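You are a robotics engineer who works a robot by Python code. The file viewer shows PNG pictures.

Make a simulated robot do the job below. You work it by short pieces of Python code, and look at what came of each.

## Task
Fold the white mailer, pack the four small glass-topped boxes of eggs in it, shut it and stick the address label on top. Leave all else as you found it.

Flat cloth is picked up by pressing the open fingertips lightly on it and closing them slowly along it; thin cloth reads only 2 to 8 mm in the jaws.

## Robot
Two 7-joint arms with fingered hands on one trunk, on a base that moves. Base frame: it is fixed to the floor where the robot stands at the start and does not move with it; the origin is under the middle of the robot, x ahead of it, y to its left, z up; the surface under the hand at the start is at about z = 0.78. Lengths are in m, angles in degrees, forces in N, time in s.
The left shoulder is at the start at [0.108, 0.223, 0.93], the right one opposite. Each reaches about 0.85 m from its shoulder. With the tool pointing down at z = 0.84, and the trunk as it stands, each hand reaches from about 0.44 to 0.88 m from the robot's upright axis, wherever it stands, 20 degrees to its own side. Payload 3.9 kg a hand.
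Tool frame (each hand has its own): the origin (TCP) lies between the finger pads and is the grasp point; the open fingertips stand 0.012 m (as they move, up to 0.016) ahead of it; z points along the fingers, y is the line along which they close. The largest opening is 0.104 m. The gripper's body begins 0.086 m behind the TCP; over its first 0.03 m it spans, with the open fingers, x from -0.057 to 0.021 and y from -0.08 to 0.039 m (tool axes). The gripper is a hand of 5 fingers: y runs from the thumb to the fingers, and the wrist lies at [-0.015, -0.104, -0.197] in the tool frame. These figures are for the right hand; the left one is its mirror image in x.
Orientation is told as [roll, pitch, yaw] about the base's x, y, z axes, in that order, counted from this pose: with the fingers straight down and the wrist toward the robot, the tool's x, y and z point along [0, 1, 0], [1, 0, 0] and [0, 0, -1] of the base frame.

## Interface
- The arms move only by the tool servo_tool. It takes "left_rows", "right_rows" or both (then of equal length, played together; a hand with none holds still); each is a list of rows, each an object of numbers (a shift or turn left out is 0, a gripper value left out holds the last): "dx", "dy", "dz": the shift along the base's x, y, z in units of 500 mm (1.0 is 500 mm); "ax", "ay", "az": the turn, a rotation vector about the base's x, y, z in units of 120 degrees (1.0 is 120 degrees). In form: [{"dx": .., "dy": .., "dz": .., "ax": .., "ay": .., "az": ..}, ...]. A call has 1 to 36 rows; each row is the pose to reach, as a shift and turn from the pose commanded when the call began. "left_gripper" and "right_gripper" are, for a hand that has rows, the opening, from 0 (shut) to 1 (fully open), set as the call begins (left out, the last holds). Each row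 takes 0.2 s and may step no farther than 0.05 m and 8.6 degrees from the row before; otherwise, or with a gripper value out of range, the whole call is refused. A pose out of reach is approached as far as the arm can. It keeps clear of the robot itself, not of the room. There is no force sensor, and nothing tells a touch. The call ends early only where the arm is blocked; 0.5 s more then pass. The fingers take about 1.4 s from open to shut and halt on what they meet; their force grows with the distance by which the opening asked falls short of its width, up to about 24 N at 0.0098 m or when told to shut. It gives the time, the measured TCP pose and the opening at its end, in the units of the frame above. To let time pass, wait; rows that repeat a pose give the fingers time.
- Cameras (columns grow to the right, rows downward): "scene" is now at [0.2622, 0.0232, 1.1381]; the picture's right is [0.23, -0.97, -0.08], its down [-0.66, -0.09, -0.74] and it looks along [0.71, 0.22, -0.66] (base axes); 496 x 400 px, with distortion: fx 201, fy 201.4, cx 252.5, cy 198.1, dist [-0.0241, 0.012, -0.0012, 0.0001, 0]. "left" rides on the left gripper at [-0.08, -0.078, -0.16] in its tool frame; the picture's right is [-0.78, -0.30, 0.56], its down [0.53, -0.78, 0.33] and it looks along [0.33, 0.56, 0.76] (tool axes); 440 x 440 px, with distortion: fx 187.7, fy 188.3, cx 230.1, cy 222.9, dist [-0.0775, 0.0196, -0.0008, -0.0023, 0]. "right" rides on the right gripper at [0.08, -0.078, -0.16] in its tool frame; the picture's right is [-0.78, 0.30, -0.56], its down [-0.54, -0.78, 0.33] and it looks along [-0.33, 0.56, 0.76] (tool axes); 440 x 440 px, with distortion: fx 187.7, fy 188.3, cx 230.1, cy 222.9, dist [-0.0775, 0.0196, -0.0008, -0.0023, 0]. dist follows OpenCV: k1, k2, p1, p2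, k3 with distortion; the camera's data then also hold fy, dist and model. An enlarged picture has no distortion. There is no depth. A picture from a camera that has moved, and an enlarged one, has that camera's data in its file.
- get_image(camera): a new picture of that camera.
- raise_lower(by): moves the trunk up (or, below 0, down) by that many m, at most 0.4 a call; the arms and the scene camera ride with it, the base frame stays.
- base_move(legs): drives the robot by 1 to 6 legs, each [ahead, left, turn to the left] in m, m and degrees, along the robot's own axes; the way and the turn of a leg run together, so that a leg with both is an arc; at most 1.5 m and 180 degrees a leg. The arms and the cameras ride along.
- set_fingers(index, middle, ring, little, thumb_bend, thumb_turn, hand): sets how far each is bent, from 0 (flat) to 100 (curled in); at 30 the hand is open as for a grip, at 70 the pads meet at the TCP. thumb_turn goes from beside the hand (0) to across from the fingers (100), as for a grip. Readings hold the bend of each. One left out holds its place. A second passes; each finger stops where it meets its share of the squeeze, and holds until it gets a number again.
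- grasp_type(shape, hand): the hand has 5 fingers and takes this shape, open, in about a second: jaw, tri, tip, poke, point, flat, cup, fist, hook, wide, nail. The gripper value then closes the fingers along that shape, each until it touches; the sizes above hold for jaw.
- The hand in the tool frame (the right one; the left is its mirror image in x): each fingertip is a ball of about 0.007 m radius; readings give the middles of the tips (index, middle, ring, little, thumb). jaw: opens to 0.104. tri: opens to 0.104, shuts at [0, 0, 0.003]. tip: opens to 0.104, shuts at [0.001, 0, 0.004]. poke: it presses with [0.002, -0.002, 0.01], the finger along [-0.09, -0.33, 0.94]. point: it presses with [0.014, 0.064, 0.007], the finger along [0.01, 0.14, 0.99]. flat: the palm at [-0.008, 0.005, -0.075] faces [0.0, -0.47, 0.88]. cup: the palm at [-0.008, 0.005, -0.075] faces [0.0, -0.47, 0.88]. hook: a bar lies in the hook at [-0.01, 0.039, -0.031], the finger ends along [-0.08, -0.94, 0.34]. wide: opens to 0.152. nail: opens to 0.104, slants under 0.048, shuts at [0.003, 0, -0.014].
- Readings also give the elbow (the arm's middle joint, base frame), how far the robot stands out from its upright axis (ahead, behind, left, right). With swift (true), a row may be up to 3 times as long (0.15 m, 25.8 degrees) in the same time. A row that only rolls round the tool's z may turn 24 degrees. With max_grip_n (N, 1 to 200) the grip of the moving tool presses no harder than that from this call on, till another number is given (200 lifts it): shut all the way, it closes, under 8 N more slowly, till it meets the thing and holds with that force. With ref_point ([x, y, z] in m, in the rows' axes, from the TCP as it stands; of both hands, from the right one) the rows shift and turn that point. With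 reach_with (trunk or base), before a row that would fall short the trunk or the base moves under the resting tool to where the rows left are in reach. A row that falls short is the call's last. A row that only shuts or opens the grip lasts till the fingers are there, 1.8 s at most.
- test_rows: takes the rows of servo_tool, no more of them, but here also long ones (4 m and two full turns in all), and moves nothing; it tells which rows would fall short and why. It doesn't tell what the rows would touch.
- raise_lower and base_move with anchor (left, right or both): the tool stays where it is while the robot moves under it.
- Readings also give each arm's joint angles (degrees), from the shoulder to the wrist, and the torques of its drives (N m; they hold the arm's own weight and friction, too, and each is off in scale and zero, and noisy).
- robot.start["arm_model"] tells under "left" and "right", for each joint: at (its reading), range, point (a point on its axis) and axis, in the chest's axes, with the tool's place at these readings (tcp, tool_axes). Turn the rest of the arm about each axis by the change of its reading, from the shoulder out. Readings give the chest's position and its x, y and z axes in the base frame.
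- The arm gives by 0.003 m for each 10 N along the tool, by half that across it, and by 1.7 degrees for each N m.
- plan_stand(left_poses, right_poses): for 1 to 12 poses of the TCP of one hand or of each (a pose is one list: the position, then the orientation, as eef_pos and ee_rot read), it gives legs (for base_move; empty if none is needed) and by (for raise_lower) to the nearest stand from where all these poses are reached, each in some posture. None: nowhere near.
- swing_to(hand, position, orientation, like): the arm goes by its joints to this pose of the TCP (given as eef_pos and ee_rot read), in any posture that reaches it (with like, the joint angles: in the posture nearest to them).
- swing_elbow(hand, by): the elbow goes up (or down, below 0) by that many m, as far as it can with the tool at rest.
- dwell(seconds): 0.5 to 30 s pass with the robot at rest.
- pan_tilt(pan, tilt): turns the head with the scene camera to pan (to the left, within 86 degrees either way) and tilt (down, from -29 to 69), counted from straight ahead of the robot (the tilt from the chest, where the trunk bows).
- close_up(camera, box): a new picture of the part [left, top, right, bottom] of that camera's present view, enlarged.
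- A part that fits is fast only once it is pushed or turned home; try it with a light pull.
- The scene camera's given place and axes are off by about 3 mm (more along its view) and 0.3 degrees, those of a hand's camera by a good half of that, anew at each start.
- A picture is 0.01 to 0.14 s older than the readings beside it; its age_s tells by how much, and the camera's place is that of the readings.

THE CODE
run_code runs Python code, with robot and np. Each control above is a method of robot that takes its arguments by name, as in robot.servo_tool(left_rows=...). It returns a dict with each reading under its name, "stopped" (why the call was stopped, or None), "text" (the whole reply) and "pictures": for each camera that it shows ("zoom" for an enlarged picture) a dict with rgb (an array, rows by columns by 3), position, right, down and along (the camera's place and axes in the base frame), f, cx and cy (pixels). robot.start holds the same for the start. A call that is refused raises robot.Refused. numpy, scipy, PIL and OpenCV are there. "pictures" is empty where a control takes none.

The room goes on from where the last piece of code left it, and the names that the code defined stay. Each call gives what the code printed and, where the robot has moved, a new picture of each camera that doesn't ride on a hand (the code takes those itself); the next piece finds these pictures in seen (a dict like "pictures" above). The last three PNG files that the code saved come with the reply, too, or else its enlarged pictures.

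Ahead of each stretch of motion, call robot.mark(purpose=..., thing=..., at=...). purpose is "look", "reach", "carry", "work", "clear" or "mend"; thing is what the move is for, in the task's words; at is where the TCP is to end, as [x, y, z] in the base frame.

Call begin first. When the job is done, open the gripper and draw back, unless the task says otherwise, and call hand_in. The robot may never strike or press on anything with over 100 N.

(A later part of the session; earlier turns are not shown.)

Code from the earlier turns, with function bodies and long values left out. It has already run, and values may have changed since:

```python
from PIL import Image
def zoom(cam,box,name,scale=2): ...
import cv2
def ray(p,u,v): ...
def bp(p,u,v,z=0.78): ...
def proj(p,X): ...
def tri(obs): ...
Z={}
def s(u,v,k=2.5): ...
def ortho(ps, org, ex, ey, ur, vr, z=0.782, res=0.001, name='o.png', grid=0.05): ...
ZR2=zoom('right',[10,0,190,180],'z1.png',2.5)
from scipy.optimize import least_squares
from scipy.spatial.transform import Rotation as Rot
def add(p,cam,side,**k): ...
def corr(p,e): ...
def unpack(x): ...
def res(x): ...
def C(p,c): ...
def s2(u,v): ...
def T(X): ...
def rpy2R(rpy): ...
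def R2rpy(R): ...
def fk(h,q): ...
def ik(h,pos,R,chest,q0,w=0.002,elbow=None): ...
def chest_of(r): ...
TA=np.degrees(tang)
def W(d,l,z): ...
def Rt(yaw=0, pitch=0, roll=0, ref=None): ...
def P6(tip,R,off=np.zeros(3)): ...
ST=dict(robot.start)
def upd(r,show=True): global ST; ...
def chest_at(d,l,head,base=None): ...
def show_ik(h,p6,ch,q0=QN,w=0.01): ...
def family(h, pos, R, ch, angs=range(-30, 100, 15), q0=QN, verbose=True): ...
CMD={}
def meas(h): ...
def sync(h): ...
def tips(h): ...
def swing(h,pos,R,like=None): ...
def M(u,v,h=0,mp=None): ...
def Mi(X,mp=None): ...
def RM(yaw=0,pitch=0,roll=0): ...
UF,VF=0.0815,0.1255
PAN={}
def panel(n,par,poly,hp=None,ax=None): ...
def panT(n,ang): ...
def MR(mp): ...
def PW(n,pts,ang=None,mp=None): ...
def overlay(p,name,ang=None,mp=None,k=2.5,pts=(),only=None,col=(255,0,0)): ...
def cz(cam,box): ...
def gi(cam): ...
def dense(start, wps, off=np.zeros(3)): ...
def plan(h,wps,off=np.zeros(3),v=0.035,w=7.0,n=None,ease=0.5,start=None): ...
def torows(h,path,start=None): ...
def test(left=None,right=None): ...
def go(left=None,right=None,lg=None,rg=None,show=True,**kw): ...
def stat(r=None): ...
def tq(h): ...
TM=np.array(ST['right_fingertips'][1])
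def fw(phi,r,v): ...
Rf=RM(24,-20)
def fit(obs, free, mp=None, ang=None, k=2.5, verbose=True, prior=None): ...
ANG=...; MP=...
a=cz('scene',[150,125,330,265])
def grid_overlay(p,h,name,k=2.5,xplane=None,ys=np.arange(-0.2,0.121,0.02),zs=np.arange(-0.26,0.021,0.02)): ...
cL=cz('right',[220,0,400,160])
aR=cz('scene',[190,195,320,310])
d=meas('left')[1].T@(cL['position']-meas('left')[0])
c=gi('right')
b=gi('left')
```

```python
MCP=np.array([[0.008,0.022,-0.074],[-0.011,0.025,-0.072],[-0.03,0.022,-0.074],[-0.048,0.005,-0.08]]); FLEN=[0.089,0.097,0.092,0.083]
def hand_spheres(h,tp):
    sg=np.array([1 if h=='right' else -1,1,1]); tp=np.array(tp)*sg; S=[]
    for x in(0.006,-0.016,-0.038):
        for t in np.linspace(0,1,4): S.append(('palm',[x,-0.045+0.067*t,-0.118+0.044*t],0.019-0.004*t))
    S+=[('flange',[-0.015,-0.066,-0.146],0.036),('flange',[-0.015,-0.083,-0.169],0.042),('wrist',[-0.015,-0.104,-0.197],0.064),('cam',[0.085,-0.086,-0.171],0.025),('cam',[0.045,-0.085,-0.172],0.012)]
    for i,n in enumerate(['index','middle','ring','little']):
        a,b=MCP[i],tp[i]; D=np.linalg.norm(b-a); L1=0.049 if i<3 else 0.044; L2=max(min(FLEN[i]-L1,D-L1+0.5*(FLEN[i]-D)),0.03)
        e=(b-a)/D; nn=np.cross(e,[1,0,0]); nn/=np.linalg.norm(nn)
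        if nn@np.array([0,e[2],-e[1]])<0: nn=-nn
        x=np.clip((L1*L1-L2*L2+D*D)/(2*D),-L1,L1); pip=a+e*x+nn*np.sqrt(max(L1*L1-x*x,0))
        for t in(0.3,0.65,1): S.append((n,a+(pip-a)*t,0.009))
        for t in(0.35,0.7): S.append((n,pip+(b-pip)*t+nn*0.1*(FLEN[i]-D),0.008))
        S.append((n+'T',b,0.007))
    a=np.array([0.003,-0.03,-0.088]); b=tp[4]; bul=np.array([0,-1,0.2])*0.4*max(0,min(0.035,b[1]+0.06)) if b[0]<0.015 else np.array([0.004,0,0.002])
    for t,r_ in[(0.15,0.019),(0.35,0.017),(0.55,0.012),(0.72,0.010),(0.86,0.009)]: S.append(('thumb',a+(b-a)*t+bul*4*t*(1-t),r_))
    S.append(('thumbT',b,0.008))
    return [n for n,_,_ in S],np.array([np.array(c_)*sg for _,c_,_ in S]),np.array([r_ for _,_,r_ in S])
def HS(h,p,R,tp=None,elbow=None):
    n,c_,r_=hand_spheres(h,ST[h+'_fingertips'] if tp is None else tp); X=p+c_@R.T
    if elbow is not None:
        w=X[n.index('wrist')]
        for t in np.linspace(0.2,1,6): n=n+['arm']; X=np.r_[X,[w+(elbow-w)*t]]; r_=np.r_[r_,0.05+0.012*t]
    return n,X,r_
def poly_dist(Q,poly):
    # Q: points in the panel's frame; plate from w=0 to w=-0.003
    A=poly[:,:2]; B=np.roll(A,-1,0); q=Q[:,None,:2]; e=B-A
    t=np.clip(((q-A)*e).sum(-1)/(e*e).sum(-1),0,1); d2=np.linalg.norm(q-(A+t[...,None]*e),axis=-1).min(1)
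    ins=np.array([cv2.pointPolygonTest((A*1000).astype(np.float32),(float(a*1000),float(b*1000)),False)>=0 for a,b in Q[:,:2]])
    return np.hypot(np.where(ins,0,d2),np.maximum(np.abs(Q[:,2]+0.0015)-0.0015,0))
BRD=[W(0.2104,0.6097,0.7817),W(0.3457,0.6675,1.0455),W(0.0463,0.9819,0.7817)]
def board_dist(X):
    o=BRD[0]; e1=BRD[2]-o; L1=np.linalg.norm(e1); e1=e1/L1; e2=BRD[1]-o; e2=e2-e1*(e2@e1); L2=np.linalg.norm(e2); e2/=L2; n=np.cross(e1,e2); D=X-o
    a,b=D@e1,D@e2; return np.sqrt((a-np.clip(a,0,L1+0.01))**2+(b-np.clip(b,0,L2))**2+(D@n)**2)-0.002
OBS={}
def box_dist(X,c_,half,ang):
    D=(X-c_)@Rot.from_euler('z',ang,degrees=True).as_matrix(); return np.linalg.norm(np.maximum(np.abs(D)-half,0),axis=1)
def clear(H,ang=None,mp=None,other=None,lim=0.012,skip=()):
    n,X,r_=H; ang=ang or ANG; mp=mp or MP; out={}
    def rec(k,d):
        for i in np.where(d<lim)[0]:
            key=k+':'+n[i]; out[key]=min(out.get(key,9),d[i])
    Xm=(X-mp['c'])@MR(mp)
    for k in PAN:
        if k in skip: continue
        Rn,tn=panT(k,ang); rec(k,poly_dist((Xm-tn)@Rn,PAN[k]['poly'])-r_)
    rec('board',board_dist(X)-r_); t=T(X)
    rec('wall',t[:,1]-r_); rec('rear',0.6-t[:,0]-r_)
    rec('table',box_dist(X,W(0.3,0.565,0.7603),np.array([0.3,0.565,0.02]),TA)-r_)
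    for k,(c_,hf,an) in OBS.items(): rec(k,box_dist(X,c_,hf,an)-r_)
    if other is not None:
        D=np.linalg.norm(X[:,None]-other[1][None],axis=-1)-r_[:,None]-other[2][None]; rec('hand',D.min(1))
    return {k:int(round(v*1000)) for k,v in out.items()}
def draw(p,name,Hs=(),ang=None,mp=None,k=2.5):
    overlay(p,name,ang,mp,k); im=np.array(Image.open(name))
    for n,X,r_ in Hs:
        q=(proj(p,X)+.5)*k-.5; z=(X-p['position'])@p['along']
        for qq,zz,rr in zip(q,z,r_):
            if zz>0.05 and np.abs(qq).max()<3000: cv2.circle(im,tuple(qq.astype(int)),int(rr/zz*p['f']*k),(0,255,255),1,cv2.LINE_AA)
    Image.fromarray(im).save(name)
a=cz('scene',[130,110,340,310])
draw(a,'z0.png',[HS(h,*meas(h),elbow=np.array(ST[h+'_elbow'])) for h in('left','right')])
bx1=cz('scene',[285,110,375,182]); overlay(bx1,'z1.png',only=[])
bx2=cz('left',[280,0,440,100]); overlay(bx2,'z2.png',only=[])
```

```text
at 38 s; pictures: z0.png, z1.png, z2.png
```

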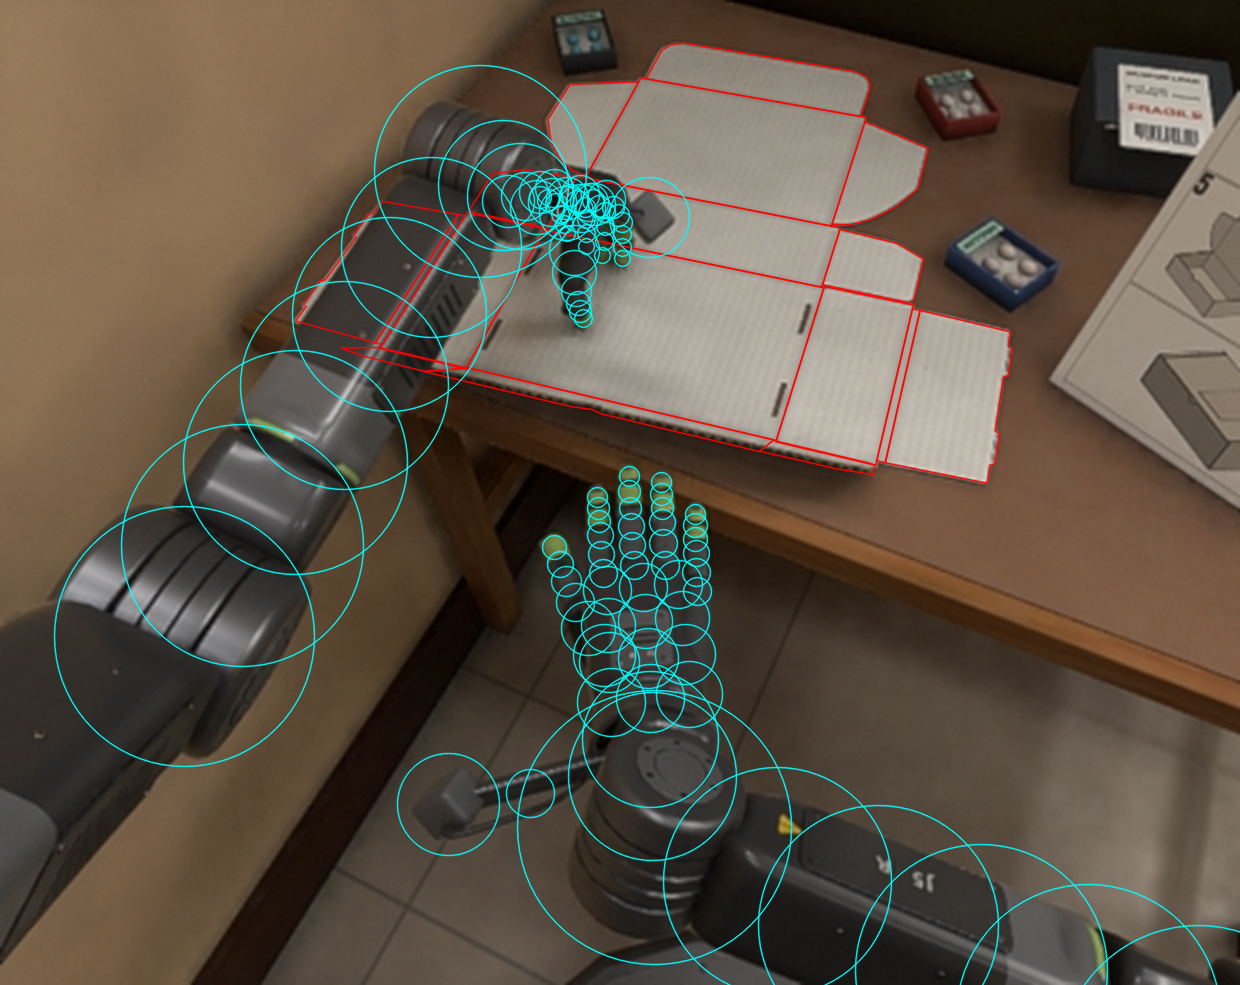

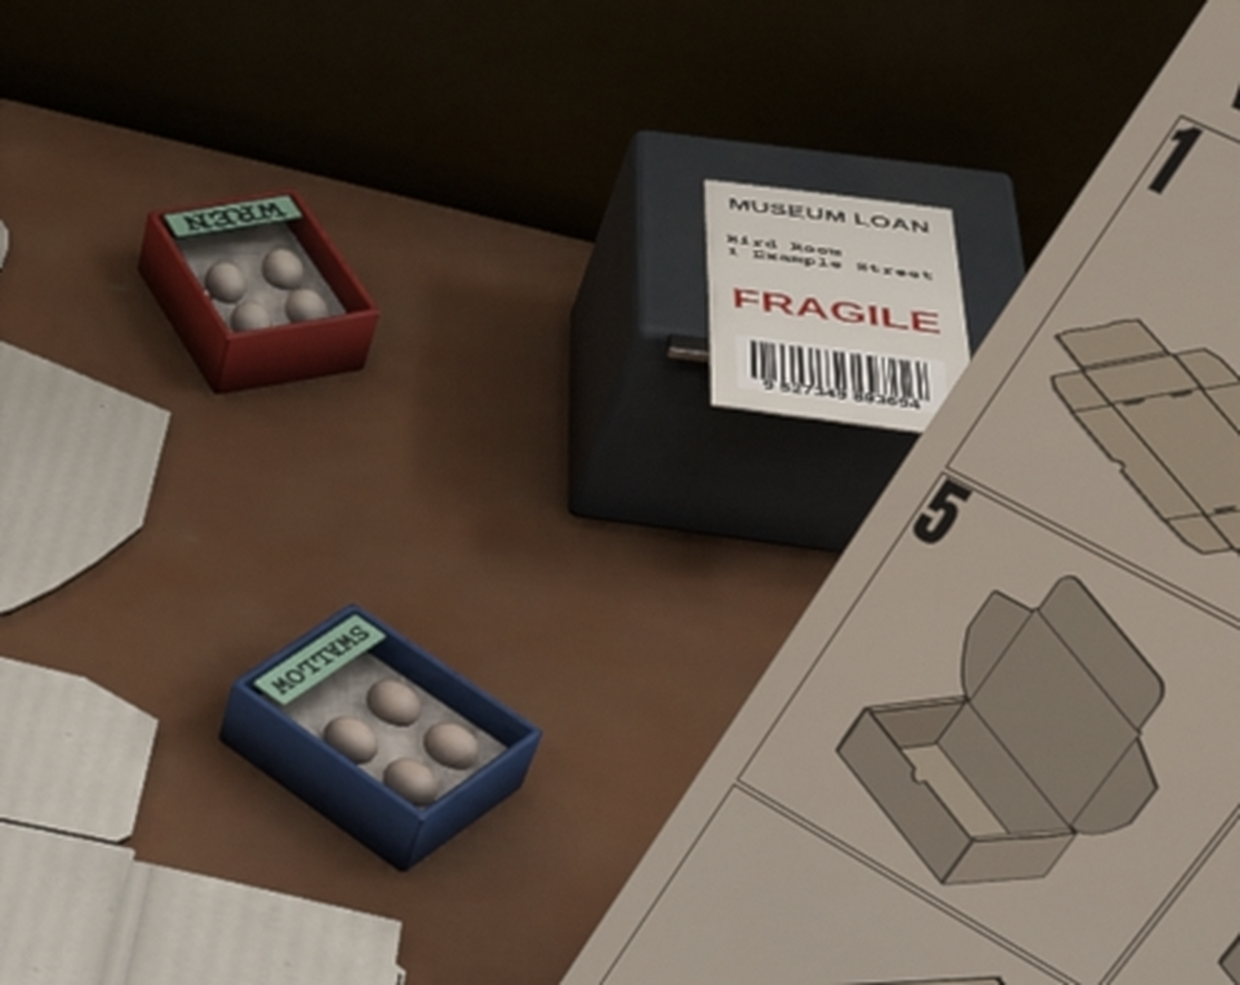

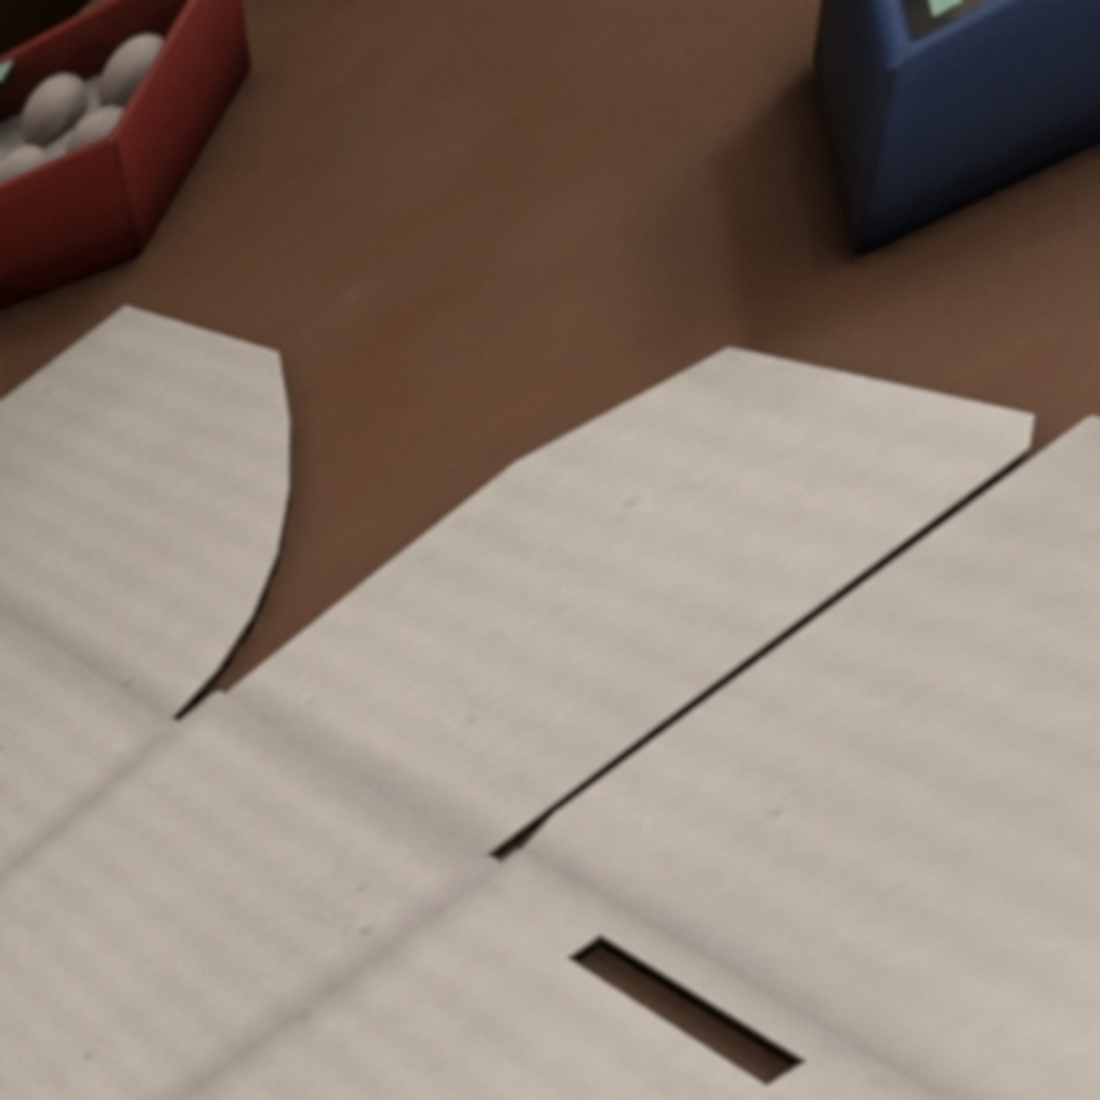

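```python
ZT=0.7803
def cuboid(obs,x0,k=2.5):
    # obs: (picture,(sx,sy,top),(px,py))
    def rs(x):
        R=Rot.from_euler('z',x[2],degrees=True).as_matrix(); o=[]
        for p,(sx,sy,tp),uv in obs:
            X=np.array([x[0],x[1],ZT+tp*x[5]])+R@np.array([sx*x[3]/2,sy*x[4]/2,0]); o+=list(proj(p,X)[0]-np.array(s(*uv,k)))
        return np.array(o)
    f=least_squares(rs,x0); x=f.x; print('centreT',T(np.array([x[0],x[1],0]))[:2],'ang rel',round(x[2]-TA,1),'size',x[3:],'res',np.abs(f.fun).max().round(1))
    return (np.array([x[0],x[1],ZT+x[5]/2]),x[3:]/2,x[2])
cZR2=C(ZR2,'right')
OBS['blue']=cuboid([(bx1,(1,1,1),(232,684)),(bx1,(1,-1,1),(353,604)),(bx1,(-1,-1,1),(541,733)),(bx1,(-1,1,1),(421,819)),(bx1,(1,1,0),(221,737)),(bx1,(-1,1,0),(404,870)),(bx1,(-1,-1,0),(527,783)),(cZR2,(1,1,1),(800,953)),(cZR2,(1,-1,1),(921,953))],[0.66,0,45,0.07,0.05,0.025])
OBS['red']=cuboid([(bx1,(1,1,1),(149,212)),(bx1,(1,-1,1),(298,191)),(bx1,(-1,-1,1),(379,312)),(bx1,(-1,1,1),(227,336)),(bx1,(-1,1,0),(218,391)),(bx1,(-1,-1,0),(365,368)),(bx1,(1,1,0),(139,265)),(cZR2,(1,1,1),(993,683)),(cZR2,(1,-1,1),(1089,728)),(cZR2,(-1,-1,1),(1078,821)),(cZR2,(-1,1,1),(977,773))],[0.87,0.035,15,0.06,0.05,0.025])
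OBS['black']=cuboid([(cZR2,(-1,1,1),(279,95)),(cZR2,(1,1,1),(339,27)),(cZR2,(1,-1,1),(485,124)),(cZR2,(-1,-1,1),(437,193)),(cZR2,(-1,1,0),(288,157)),(cZR2,(-1,-1,0),(440,245)),(cZR2,(1,-1,0),(486,172)),(C(Z['c'],'scene'),(-1,1,1),(193,204)),(C(Z['c'],'scene'),(-1,-1,1),(318,195)),(C(Z['c'],'scene'),(1,-1,1),(320,125)),(C(Z['c'],'scene'),(1,1,1),(207,132))],[0.93,0.42,20,0.06,0.05,0.035])
# planned pose after the drag
MPd=dict(c=W(0.012,0.322,0.7833),a=TA+4)
TPR=np.array(ST['right_fingertips']); TPRt=TPR.copy(); TPRt[4]=[0.024,0.05,-0.035]
def tilt(mp,g):
    # floor turned up by g about the back crease (front up)
    m=dict(mp); m['p']=-g; h=M(UF,0,0,mp); m['c']=h-MR(m)@np.array([UF,0,0]); return m
for yaw,inc,u,v in[(88,18,0.113,-0.10),(92,22,0.113,-0.10),(95,15,0.113,-0.108)]:
    R=Rt(yaw,inc-28,0,ref=MPd['a']); p=M(u,v,0.007,MPd)-R@TPR[0]
    o=family('right',p,R,chest_of(ST),[45],verbose=False); H=HS('right',p,R,TPRt,elbow=o[45][3][3])
    print(yaw,inc,o[45][0].round(0),Mi(p+TPRt@R.T,MPd).round(3).tolist())
    for g in(0,60,75,85,95):
        an=dict(ANG); an['back']=g; print('   ',g,clear(H,an,tilt(MPd,g),lim=0.015,skip=('back','lid','beR','duR')))
```

```text
centreT [0.3113 0.5442] ang rel 64.2 size [0.0729 0.0552 0.0212] res 1.6
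centreT [0.5076 0.4506] ang rel 38.1 size [0.0724 0.0551 0.0221] res 1.6
centreT [0.4526 0.0691] ang rel 38.1 size [0.0738 0.0554 0.0224] res 2.4
88 18 [ 49.  17. -46.  54.  84. -60. -66.] [[0.113, -0.1, 0.007], [0.136, -0.087, 0.008], [0.158, -0.097, 0.012], [0.178, -0.124, 0.016], [0.099, -0.144, 0.014]]
    0 {'outR:thumbT': 13, 'table:index': 8, 'table:indexT': 3, 'table:middle': 8, 'table:middleT': 4, 'table:ring': 13, 'table:ringT': 8, 'table:littleT': 12, 'table:thumb': 12, 'table:thumbT': 9}
    60 {'outR:thumbT': 14, 'inR:cam': 0, 'table:index': 8, 'table:indexT': 3, 'table:middle': 8, 'table:middleT': 4, 'table:ring': 13, 'table:ringT': 8, 'table:littleT': 12, 'table:thumb': 12, 'table:thumbT': 9}
    75 {'outR:thumb': 13, 'outR:thumbT': 12, 'inR:cam': -5, 'table:index': 8, 'table:indexT': 3, 'table:middle': 8, 'table:middleT': 4, 'table:ring': 13, 'table:ringT': 8, 'table:littleT': 12, 'table:thumb': 12, 'table:thumbT': 9}
    85 {'outR:thumb': 11, 'outR:thumbT': 11, 'stR:thumb': 12, 'inR:wrist': 11, 'inR:cam': 4, 'inR:thumb': 12, 'table:index': 8, 'table:indexT': 3, 'table:middle': 8, 'table:middleT': 4, 'table:ring': 13, 'table:ringT': 8, 'table:littleT': 12, 'table:thumb': 12, 'table:thumbT': 9}
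    95 {'outR:palm': 12, 'outR:thumb': 5, 'outR:thumbT': 8, 'stR:palm': 12, 'stR:thumb': 5, 'inR:palm': 6, 'inR:flange': 1, 'inR:wrist': -7, 'inR:cam': 11, 'inR:thumb': 6, 'table:index': 8, 'table:indexT': 3, 'table:middle': 8, 'table:middleT': 4, 'table:ring': 13, 'table:ringT': 8, 'table:littleT': 12, 'table:thumb': 12, 'table:thumbT': 9}
92 22 [ 52.  15. -47.  50.  82. -65. -68.] [[0.113, -0.1, 0.007], [0.135, -0.086, 0.007], [0.157, -0.093, 0.012], [0.179, -0.119, 0.017], [0.102, -0.145, 0.017]]
    0 {'table:index': 9, 'table:indexT': 3, 'table:middle': 8, 'table:middleT': 3, 'table:ring': 14, 'table:ringT': 8, 'table:littleT': 13, 'table:thumbT': 12}
    60 {'table:index': 9, 'table:indexT': 3, 'table:middle': 8, 'table:middleT': 3, 'table:ring': 14, 'table:ringT': 8, 'table:littleT': 13, 'table:thumbT': 12}
    75 {'inR:cam': -12, 'table:index': 9, 'table:indexT': 3, 'table:middle': 8, 'table:middleT': 3, 'table:ring': 14, 'table:ringT': 8, 'table:littleT': 13, 'table:thumbT': 12}
    85 {'outR:thumb': 15, 'outR:thumbT': 14, 'inR:cam': -2, 'table:index': 9, 'table:indexT': 3, 'table:middle': 8, 'table:middleT': 3, 'table:ring': 14, 'table:ringT': 8, 'table:littleT': 13, 'table:thumbT': 12}
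    95 {'outR:thumb': 11, 'outR:thumbT': 11, 'stR:thumb': 12, 'inR:flange': 11, 'inR:wrist': -3, 'inR:cam': -1, 'inR:thumb': 12, 'inR:arm': 14, 'table:index': 9, 'table:indexT': 3, 'table:middle': 8, 'table:middleT': 3, 'table:ring': 14, 'table:ringT': 8, 'table:littleT': 13, 'table:thumbT': 12}
95 15 [ 54.  14. -50.  40.  97. -64. -83.] [[0.113, -0.108, 0.007], [0.134, -0.093, 0.008], [0.157, -0.1, 0.012], [0.18, -0.125, 0.015], [0.104, -0.154, 0.012]]
    0 {'board:wrist': 0, 'table:index': 7, 'table:indexT': 3, 'table:middle': 8, 'table:middleT': 4, 'table:ring': 13, 'table:ringT': 8, 'table:little': 15, 'table:littleT': 11, 'table:thumb': 9, 'table:thumbT': 7}
    60 {'board:wrist': 0, 'table:index': 7, 'table:indexT': 3, 'table:middle': 8, 'table:middleT': 4, 'table:ring': 13, 'table:ringT': 8, 'table:little': 15, 'table:littleT': 11, 'table:thumb': 9, 'table:thumbT': 7}
    75 {'inR:cam': 13, 'board:wrist': 0, 'table:index': 7, 'table:indexT': 3, 'table:middle': 8, 'table:middleT': 4, 'table:ring': 13, 'table:ringT': 8, 'table:little': 15, 'table:littleT': 11, 'table:thumb': 9, 'table:thumbT': 7}
    85 {'inR:cam': 14, 'board:wrist': 0, 'table:index': 7, 'table:indexT': 3, 'table:middle': 8, 'table:middleT': 4, 'table:ring': 13, 'table:ringT': 8, 'table:little': 15, 'table:littleT': 11, 'table:thumb': 9, 'table:thumbT': 7}
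    95 {'outR:thumb': 15, 'outR:thumbT': 14, 'board:wrist': 0, 'table:index': 7, 'table:indexT': 3, 'table:middle': 8, 'table:middleT': 4, 'table:ring': 13, 'table:ringT': 8, 'table:little': 15, 'table:littleT': 11, 'table:thumb': 9, 'table:thumbT': 7}
at 38 s; pictures: none, as the robot has not moved
```

```python
def chk(left=None,right=None,tpl=None,tpr=None,ang=None,mp=None,lim=0.008,skip=(),step=1):
    n=max(len(left or []),len(right or [])); Q={h:np.array(ST[h+'_joint angles']) for h in('left','right')}; ch=chest_of(ST)
    for i in range(0,n,step):
        H={}; 
        for h,pa,tp in(('left',left,tpl),('right',right,tpr)):
            p,R=(pa[min(i,len(pa)-1)] if pa else CMD[h])
            q,e,er,pts=ik(h,p,R,ch,Q[h],w=0.002); Q[h]=q; H[h]=HS(h,p,R,tp,pts[3])
        a_=ang(i) if callable(ang) else ang; m_=mp(i) if callable(mp) else mp
        o={}
        if left: o['L']=clear(H['left'],a_,m_,H['right'],lim,skip)
        if right: o['R']=clear(H['right'],a_,m_,None if left else H['left'],lim,skip)
        o={k:v for k,v in o.items() if v}
        if o: print(i,o)
    print('end q',{h:Q[h].round(0) for h in Q})
def JAW(h,o):
    g=0.007+0.052*o; t=np.array([[0.006,g,0.004],[-0.011,g,0.004],[-0.027,g+0.001,0],[-0.042,g,-0.012-0.007*o],[0,-g-0.001,0.003]])
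    if h=='left': t[:,0]*=-1
    return t
Rp=RM(0,-42.5)
def fwp(r,v,n=0): return PW('front',[(-UF-r,v,-0.0015+n)])[0]
pl=[CMD['left']]*3+plan('left',[(M(0.02,0.05,0.05),RM(0,-5)),(M(-0.07,0.02,0.115),RM(0,-30)),(fwp(0.105,-0.02,0.004),Rp)],v=0.035)
pl2=plan('left',[(fwp(0.047,-0.02),Rp)],v=0.02,start=pl[-1])
Rw=Rt(90,-13)
pr=plan('right',[(M(-0.19,-0.14,0.06),RM(35,-20)),(M(-0.13,-0.2,0.11),RM(55,-18)),(W(0.09,0.50,0.87),Rw)],TM,v=0.04)
print(len(pl),len(pl2),len(pr))
chk(pl+pl2,pr,tpl=JAW('left',0.45),lim=0.015)
test(pl+pl2,pr)
```

```text
12 4 12
0 {'L': {'floor:index': 3, 'floor:indexT': -6, 'floor:middle': 3, 'floor:middleT': -6, 'floor:ring': 6, 'floor:ringT': -2, 'floor:littleT': 13, 'floor:thumb': 4, 'floor:thumbT': -7, 'table:index': 6, 'table:indexT': -3, 'table:middle': 6, 'table:middleT': -3, 'table:ring': 9, 'table:ringT': 1, 'table:thumb': 7, 'table:thumbT': -4}}
1 {'L': {'floor:index': 3, 'floor:indexT': -6, 'floor:middle': 3, 'floor:middleT': -6, 'floor:ring': 6, 'floor:ringT': -2, 'floor:littleT': 13, 'floor:thumb': 4, 'floor:thumbT': -7, 'table:index': 6, 'table:indexT': -3, 'table:middle': 6, 'table:middleT': -3, 'table:ring': 9, 'table:ringT': 1, 'table:thumb': 7, 'table:thumbT': -4}}
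2 {'L': {'floor:index': 3, 'floor:indexT': -6, 'floor:middle': 3, 'floor:middleT': -6, 'floor:ring': 6, 'floor:ringT': -2, 'floor:littleT': 13, 'floor:thumb': 4, 'floor:thumbT': -7, 'table:index': 6, 'table:indexT': -3, 'table:middle': 6, 'table:middleT': -3, 'table:ring': 9, 'table:ringT': 1, 'table:thumb': 7, 'table:thumbT': -4}}
3 {'L': {'floor:indexT': 11, 'floor:middleT': 11, 'floor:thumbT': 9, 'table:indexT': 14, 'table:middleT': 14, 'table:thumbT': 12}}
14 {'L': {'table:thumbT': 13}}
15 {'L': {'table:thumb': 11, 'table:thumbT': 5}}
end q {'left': array([ -5.,   8., -16., 110., -17., -23.,  23.]), 'right': array([ 63.,  51., -82.,  93., 111., -38., -55.])}
every row is in reach
left fingertips at the last pose, as now bent (base frame): [[0.47, 0.273, 0.839], [0.471, 0.29, 0.838], [0.473, 0.305, 0.843], [0.468, 0.321, 0.851], [0.415, 0.287, 0.79]]
right fingertips at the last pose, as now bent (base frame): [[0.432, 0.102, 0.868], [0.457, 0.108, 0.87], [0.476, 0.093, 0.873], [0.488, 0.062, 0.876], [0.393, 0.071, 0.886]]
at 38 s; pictures: scene
```

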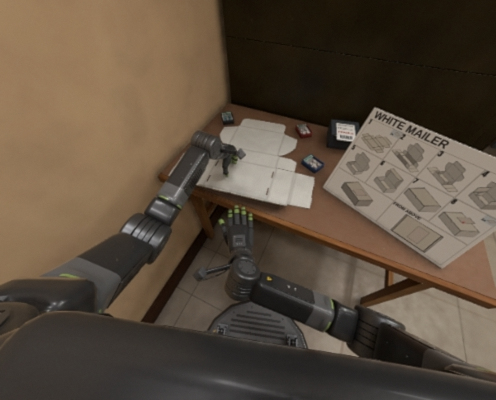

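```python
robot.mark(purpose='reach',thing='the front wall of the mailer',at=[float(x) for x in fwp(0.047,-0.02)])
pl0=plan('left',[(M(0.018,0.05,0.035),RM(0,0))],n=3)
pl=pl0+plan('left',[(M(-0.01,0.04,0.075),RM(0,-12)),(M(-0.08,0.01,0.115),RM(0,-32)),(fwp(0.105,-0.02,0.004),Rp)],v=0.035,start=pl0[-1])
pl2=plan('left',[(fwp(0.047,-0.02),Rp)],v=0.02,start=pl[-1])
r=go(pl+pl2,pr,lg=0.35)
print(Mi(tips('left')))
b=gi('left'); overlay(b,'z0.png',pts=tips('left'),k=2)
c=gi('right'); overlay(c,'z1.png',pts=tips('left'),k=2)
```

```text
left T [0.0239 0.3375 0.8148] err mm [-0.  -0.3 -2.1] deg [-0.1  0.3  0. ] w 0.0341 elb [-0.49  0.33  0.86] q [ -5  10 -16 110 -19 -23  26]
right T [0.0812 0.6    0.8279] err mm [ 1.7 -1.8  0.2] deg [-0.4  0.3  0. ] w 0.0 elb [-0.06  0.98  1.11] q [ 73  51 -97  93 121 -31 -60]
t 42.6 
[[-0.0924 -0.0263  0.0447]
 [-0.0933 -0.0095  0.0451]
 [-0.0951  0.0059  0.0489]
 [-0.1017  0.0221  0.0591]
 [-0.1321 -0.019   0.0119]]
at 43 s; pictures: scene, z0.png, z1.png
```

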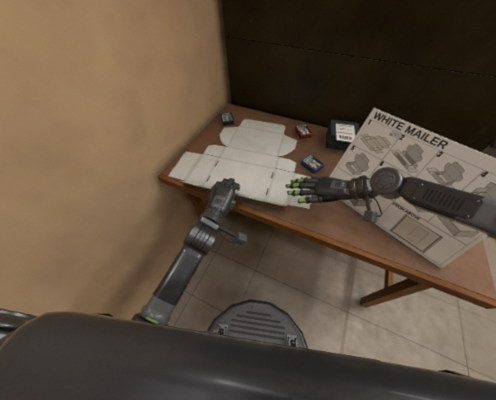

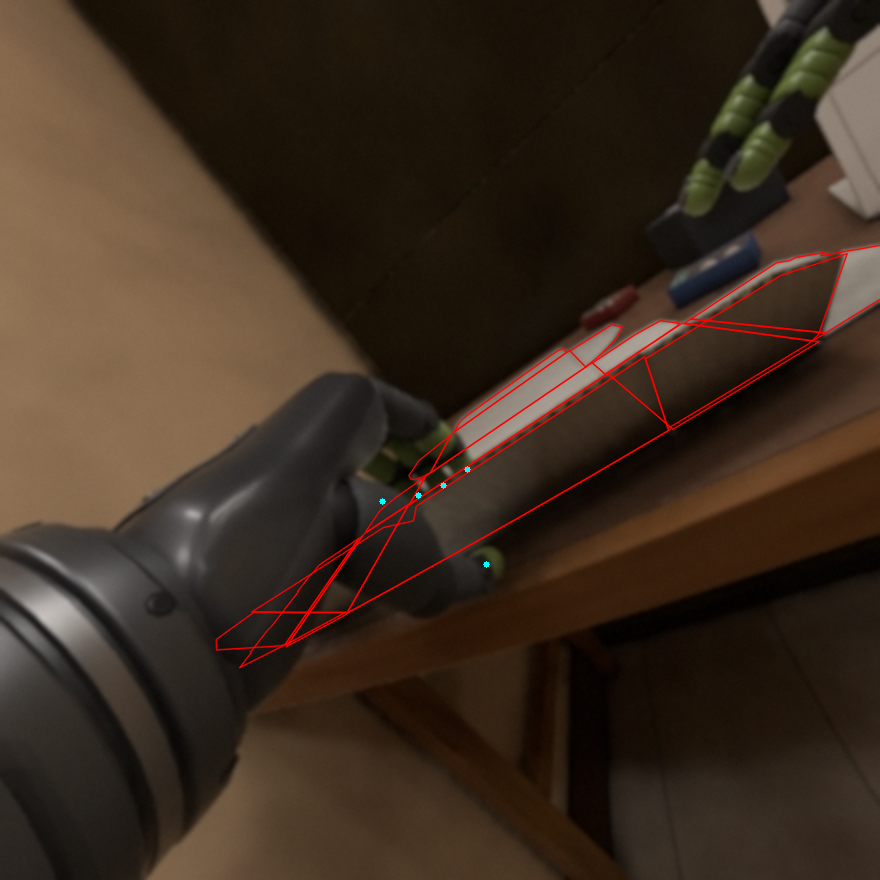

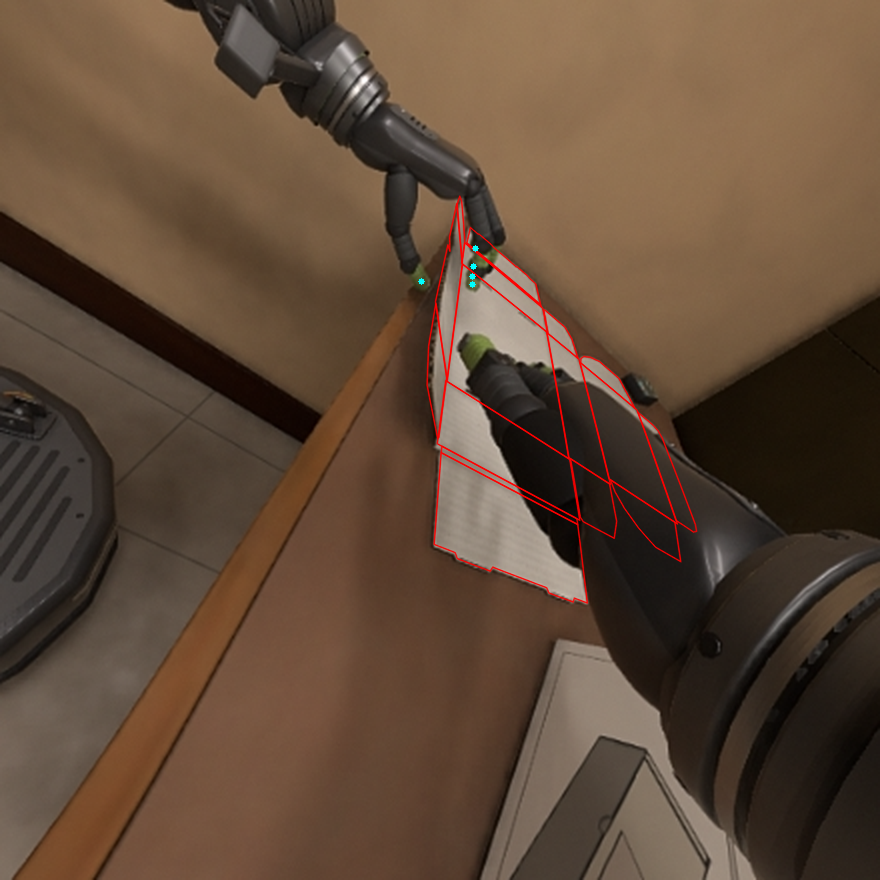

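```python
def hold(h,n=1): return [CMD[h]]*n
r=go(left=hold('left'),lg=0.0)
print(ST['left_fingertips'],ST['left_bend'])
def rel(h,mp=None):
    mp=mp or MP; p,R=CMD[h]; return MR(mp).T@(p-mp['c']),MR(mp).T@R
def absp(g,mp): return mp['c']+MR(mp)@g[0],MR(mp)@g[1]
G=rel('left')
MPm=dict(c=W(0.06,0.306,0.7843),a=TA+5.5); MPd=dict(c=W(-0.02,0.322,0.7843),a=TA+3)
robot.mark(purpose='work',thing='the white mailer',at=[float(x) for x in absp(G,MPd)[0]])
pl=plan('left',[absp(G,MPm),absp(G,MPd)],v=0.02)
test(pl)
r=go(pl)
MP=dict(MPd); MP['c']=MP['c']-[0,0,0.001]
a=cz('scene',[130,125,350,300]); overlay(a,'z0.png',pts=tips('left'))
c=gi('right'); overlay(c,'z1.png',pts=tips('left'),k=2.5)
```

```text
left T [0.0238 0.3375 0.8146] err mm [-0.1 -0.3 -2.3] deg [-0.   0.3  0. ] w 0.001 elb [-0.49  0.33  0.86] q [ -5  10 -16 110 -19 -23  26]
right T [0.0812 0.6    0.8278] err mm [ 1.7 -1.8  0.1] deg [-0.5  0.2 -0. ] w 0.0 elb [-0.06  0.98  1.11] q [ 73  51 -97  93 121 -31 -60]
t 44.4 
[[-0.0058, 0.005, 0.003], [0.0112, 0.0063, 0.0028], [0.0275, 0.0048, 0.0014], [0.0418, 0.0037, -0.012], [-0.0003, -0.008, 0.0032]] [71.0, 71.0, 70.0, 71.0, 70.0, 100.0]
every row is in reach
left fingertips at the last pose, as now bent (base frame): [[0.291, 0.311, 0.818], [0.295, 0.327, 0.819], [0.298, 0.344, 0.82], [0.292, 0.36, 0.829], [0.283, 0.319, 0.81]]
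left T [-0.1342  0.3472  0.8158] err mm [-0.8  1.  -2.1] deg [-0.   0.2 -0.2] w 0.0 elb [-0.64  0.33  0.92] q [-35  19 -10 129 -20 -11  29]
right T [0.0799 0.6008 0.8276] err mm [ 0.2 -2.2 -0.1] deg [-0.5  0.2 -0. ] w 0.0 elb [-0.06  0.98  1.11] q [ 73  51 -97  93 121 -31 -60]
t 47.3
at 47 s; pictures: scene, z0.png, z1.png
```

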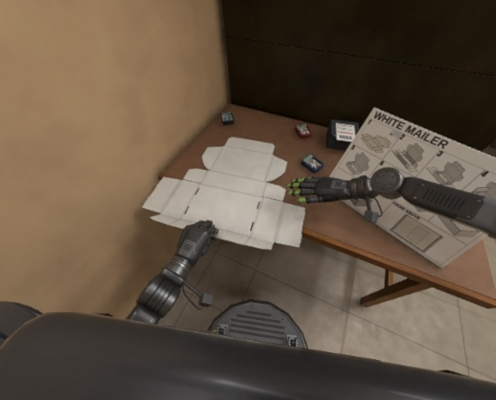

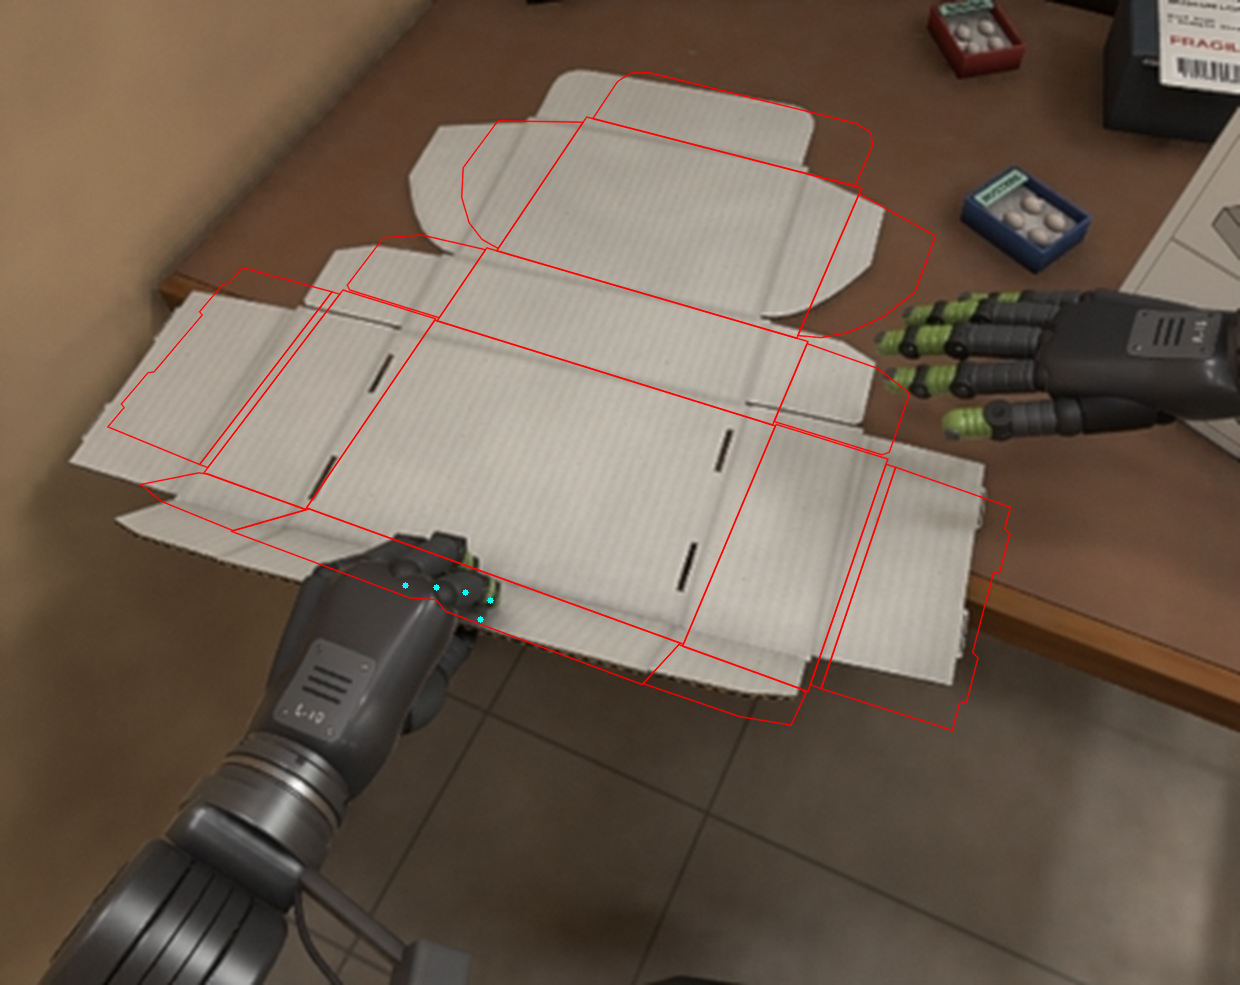

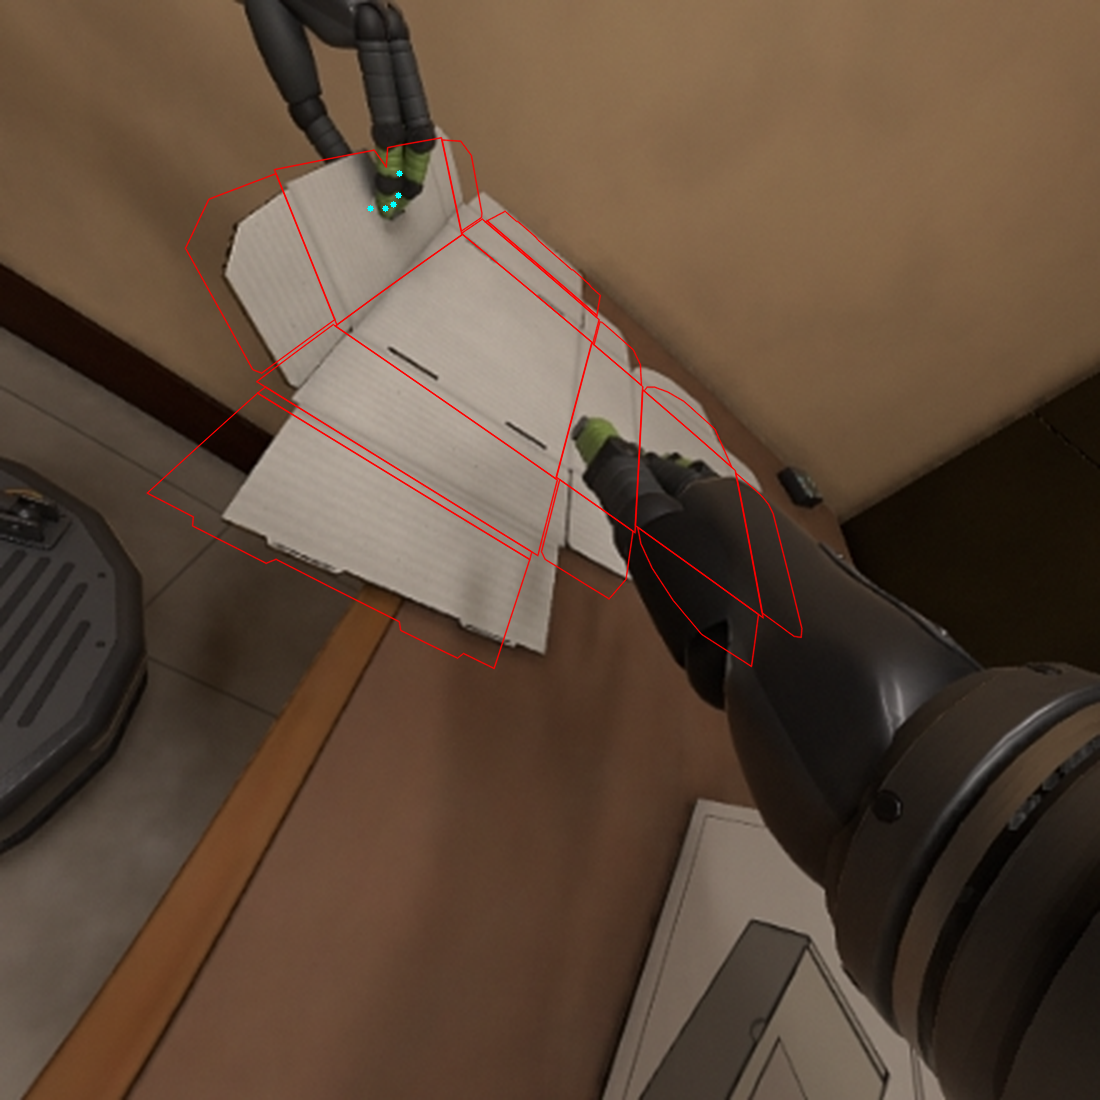

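```python
MP,ANG=fit([(a,'inR',(-.0755,-.2805),(952,684)),(a,'inR',(.0755,-.2805),(985,463)),(a,'duR',(.286,-.1806),(885,208)),(a,'floor',(.0836,-.1242),(748,403)),(a,'floor',(.0836,.1242),(400,326)),(a,'inL',(-.0755,.2805),(69,460)),(a,'inL',(.0755,.2805),(191,292)),(a,'duL',(.286,.1806),(439,127)),(a,'feL',(-.1383,.2),(116,519)),(a,'feR',(-.1383,-.2),(799,694)),
 (c,'inR',(-.0755,-.2805),(222,519)),(c,'inR',(.0755,-.2805),(545,654)),(c,'feR',(-.1383,-.2),(224,274)),(c,'front',(-.1561,-.1236),(286,183)),(c,'floor',(-.0836,-.1242),(351,329)),(c,'floor',(.0836,-.1242),(570,470)),(c,'inL',(-.0755,.2805),(483,192))],['x','y','z','a','p','r','front','back'])
overlay(a,'z0.png',pts=tips('left'));overlay(c,'z1.png',pts=tips('left'),k=2.5)
print(T(PW('inL',[(-.0755,.2805),(.0755,.2805)])),T(PW('inR',[(-.0755,-.2805),(.0755,-.2805)])),T(PW('floor',[(UF,.1255),(UF,-.1255)])))
```

```text
{'x': 402.2, 'y': 322.2, 'z': 784.4, 'a': -7.9, 'p': -0.2, 'r': 0.1, 'front': 45.4, 'back': 0.2} res [ 0.6  0.3  0.2  0.9  0.   0.4  0.1 -0.   0.2  0.4  0.5  0.9  0.8 -0.4  0.1 -0.5 -0.3  0.1  0.4  1.1  1.3 -0.4 -0.5 -0.7  0.5  0.5  0.5 -0.3 -0.1
 -0.2  0.7 -0.7  0.2 -0.9] centreT [-0.0245  0.3106  0.7844] rel 8.9
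[[-0.1423  0.0451  0.7851]
 [ 0.0069  0.0218  0.7846]] [[-0.0559  0.5994  0.7841]
 [ 0.0933  0.5761  0.7836]] [[0.0367 0.174  0.7843]
 [0.0754 0.422  0.7839]]
at 47 s; pictures: z0.png, z1.png
```

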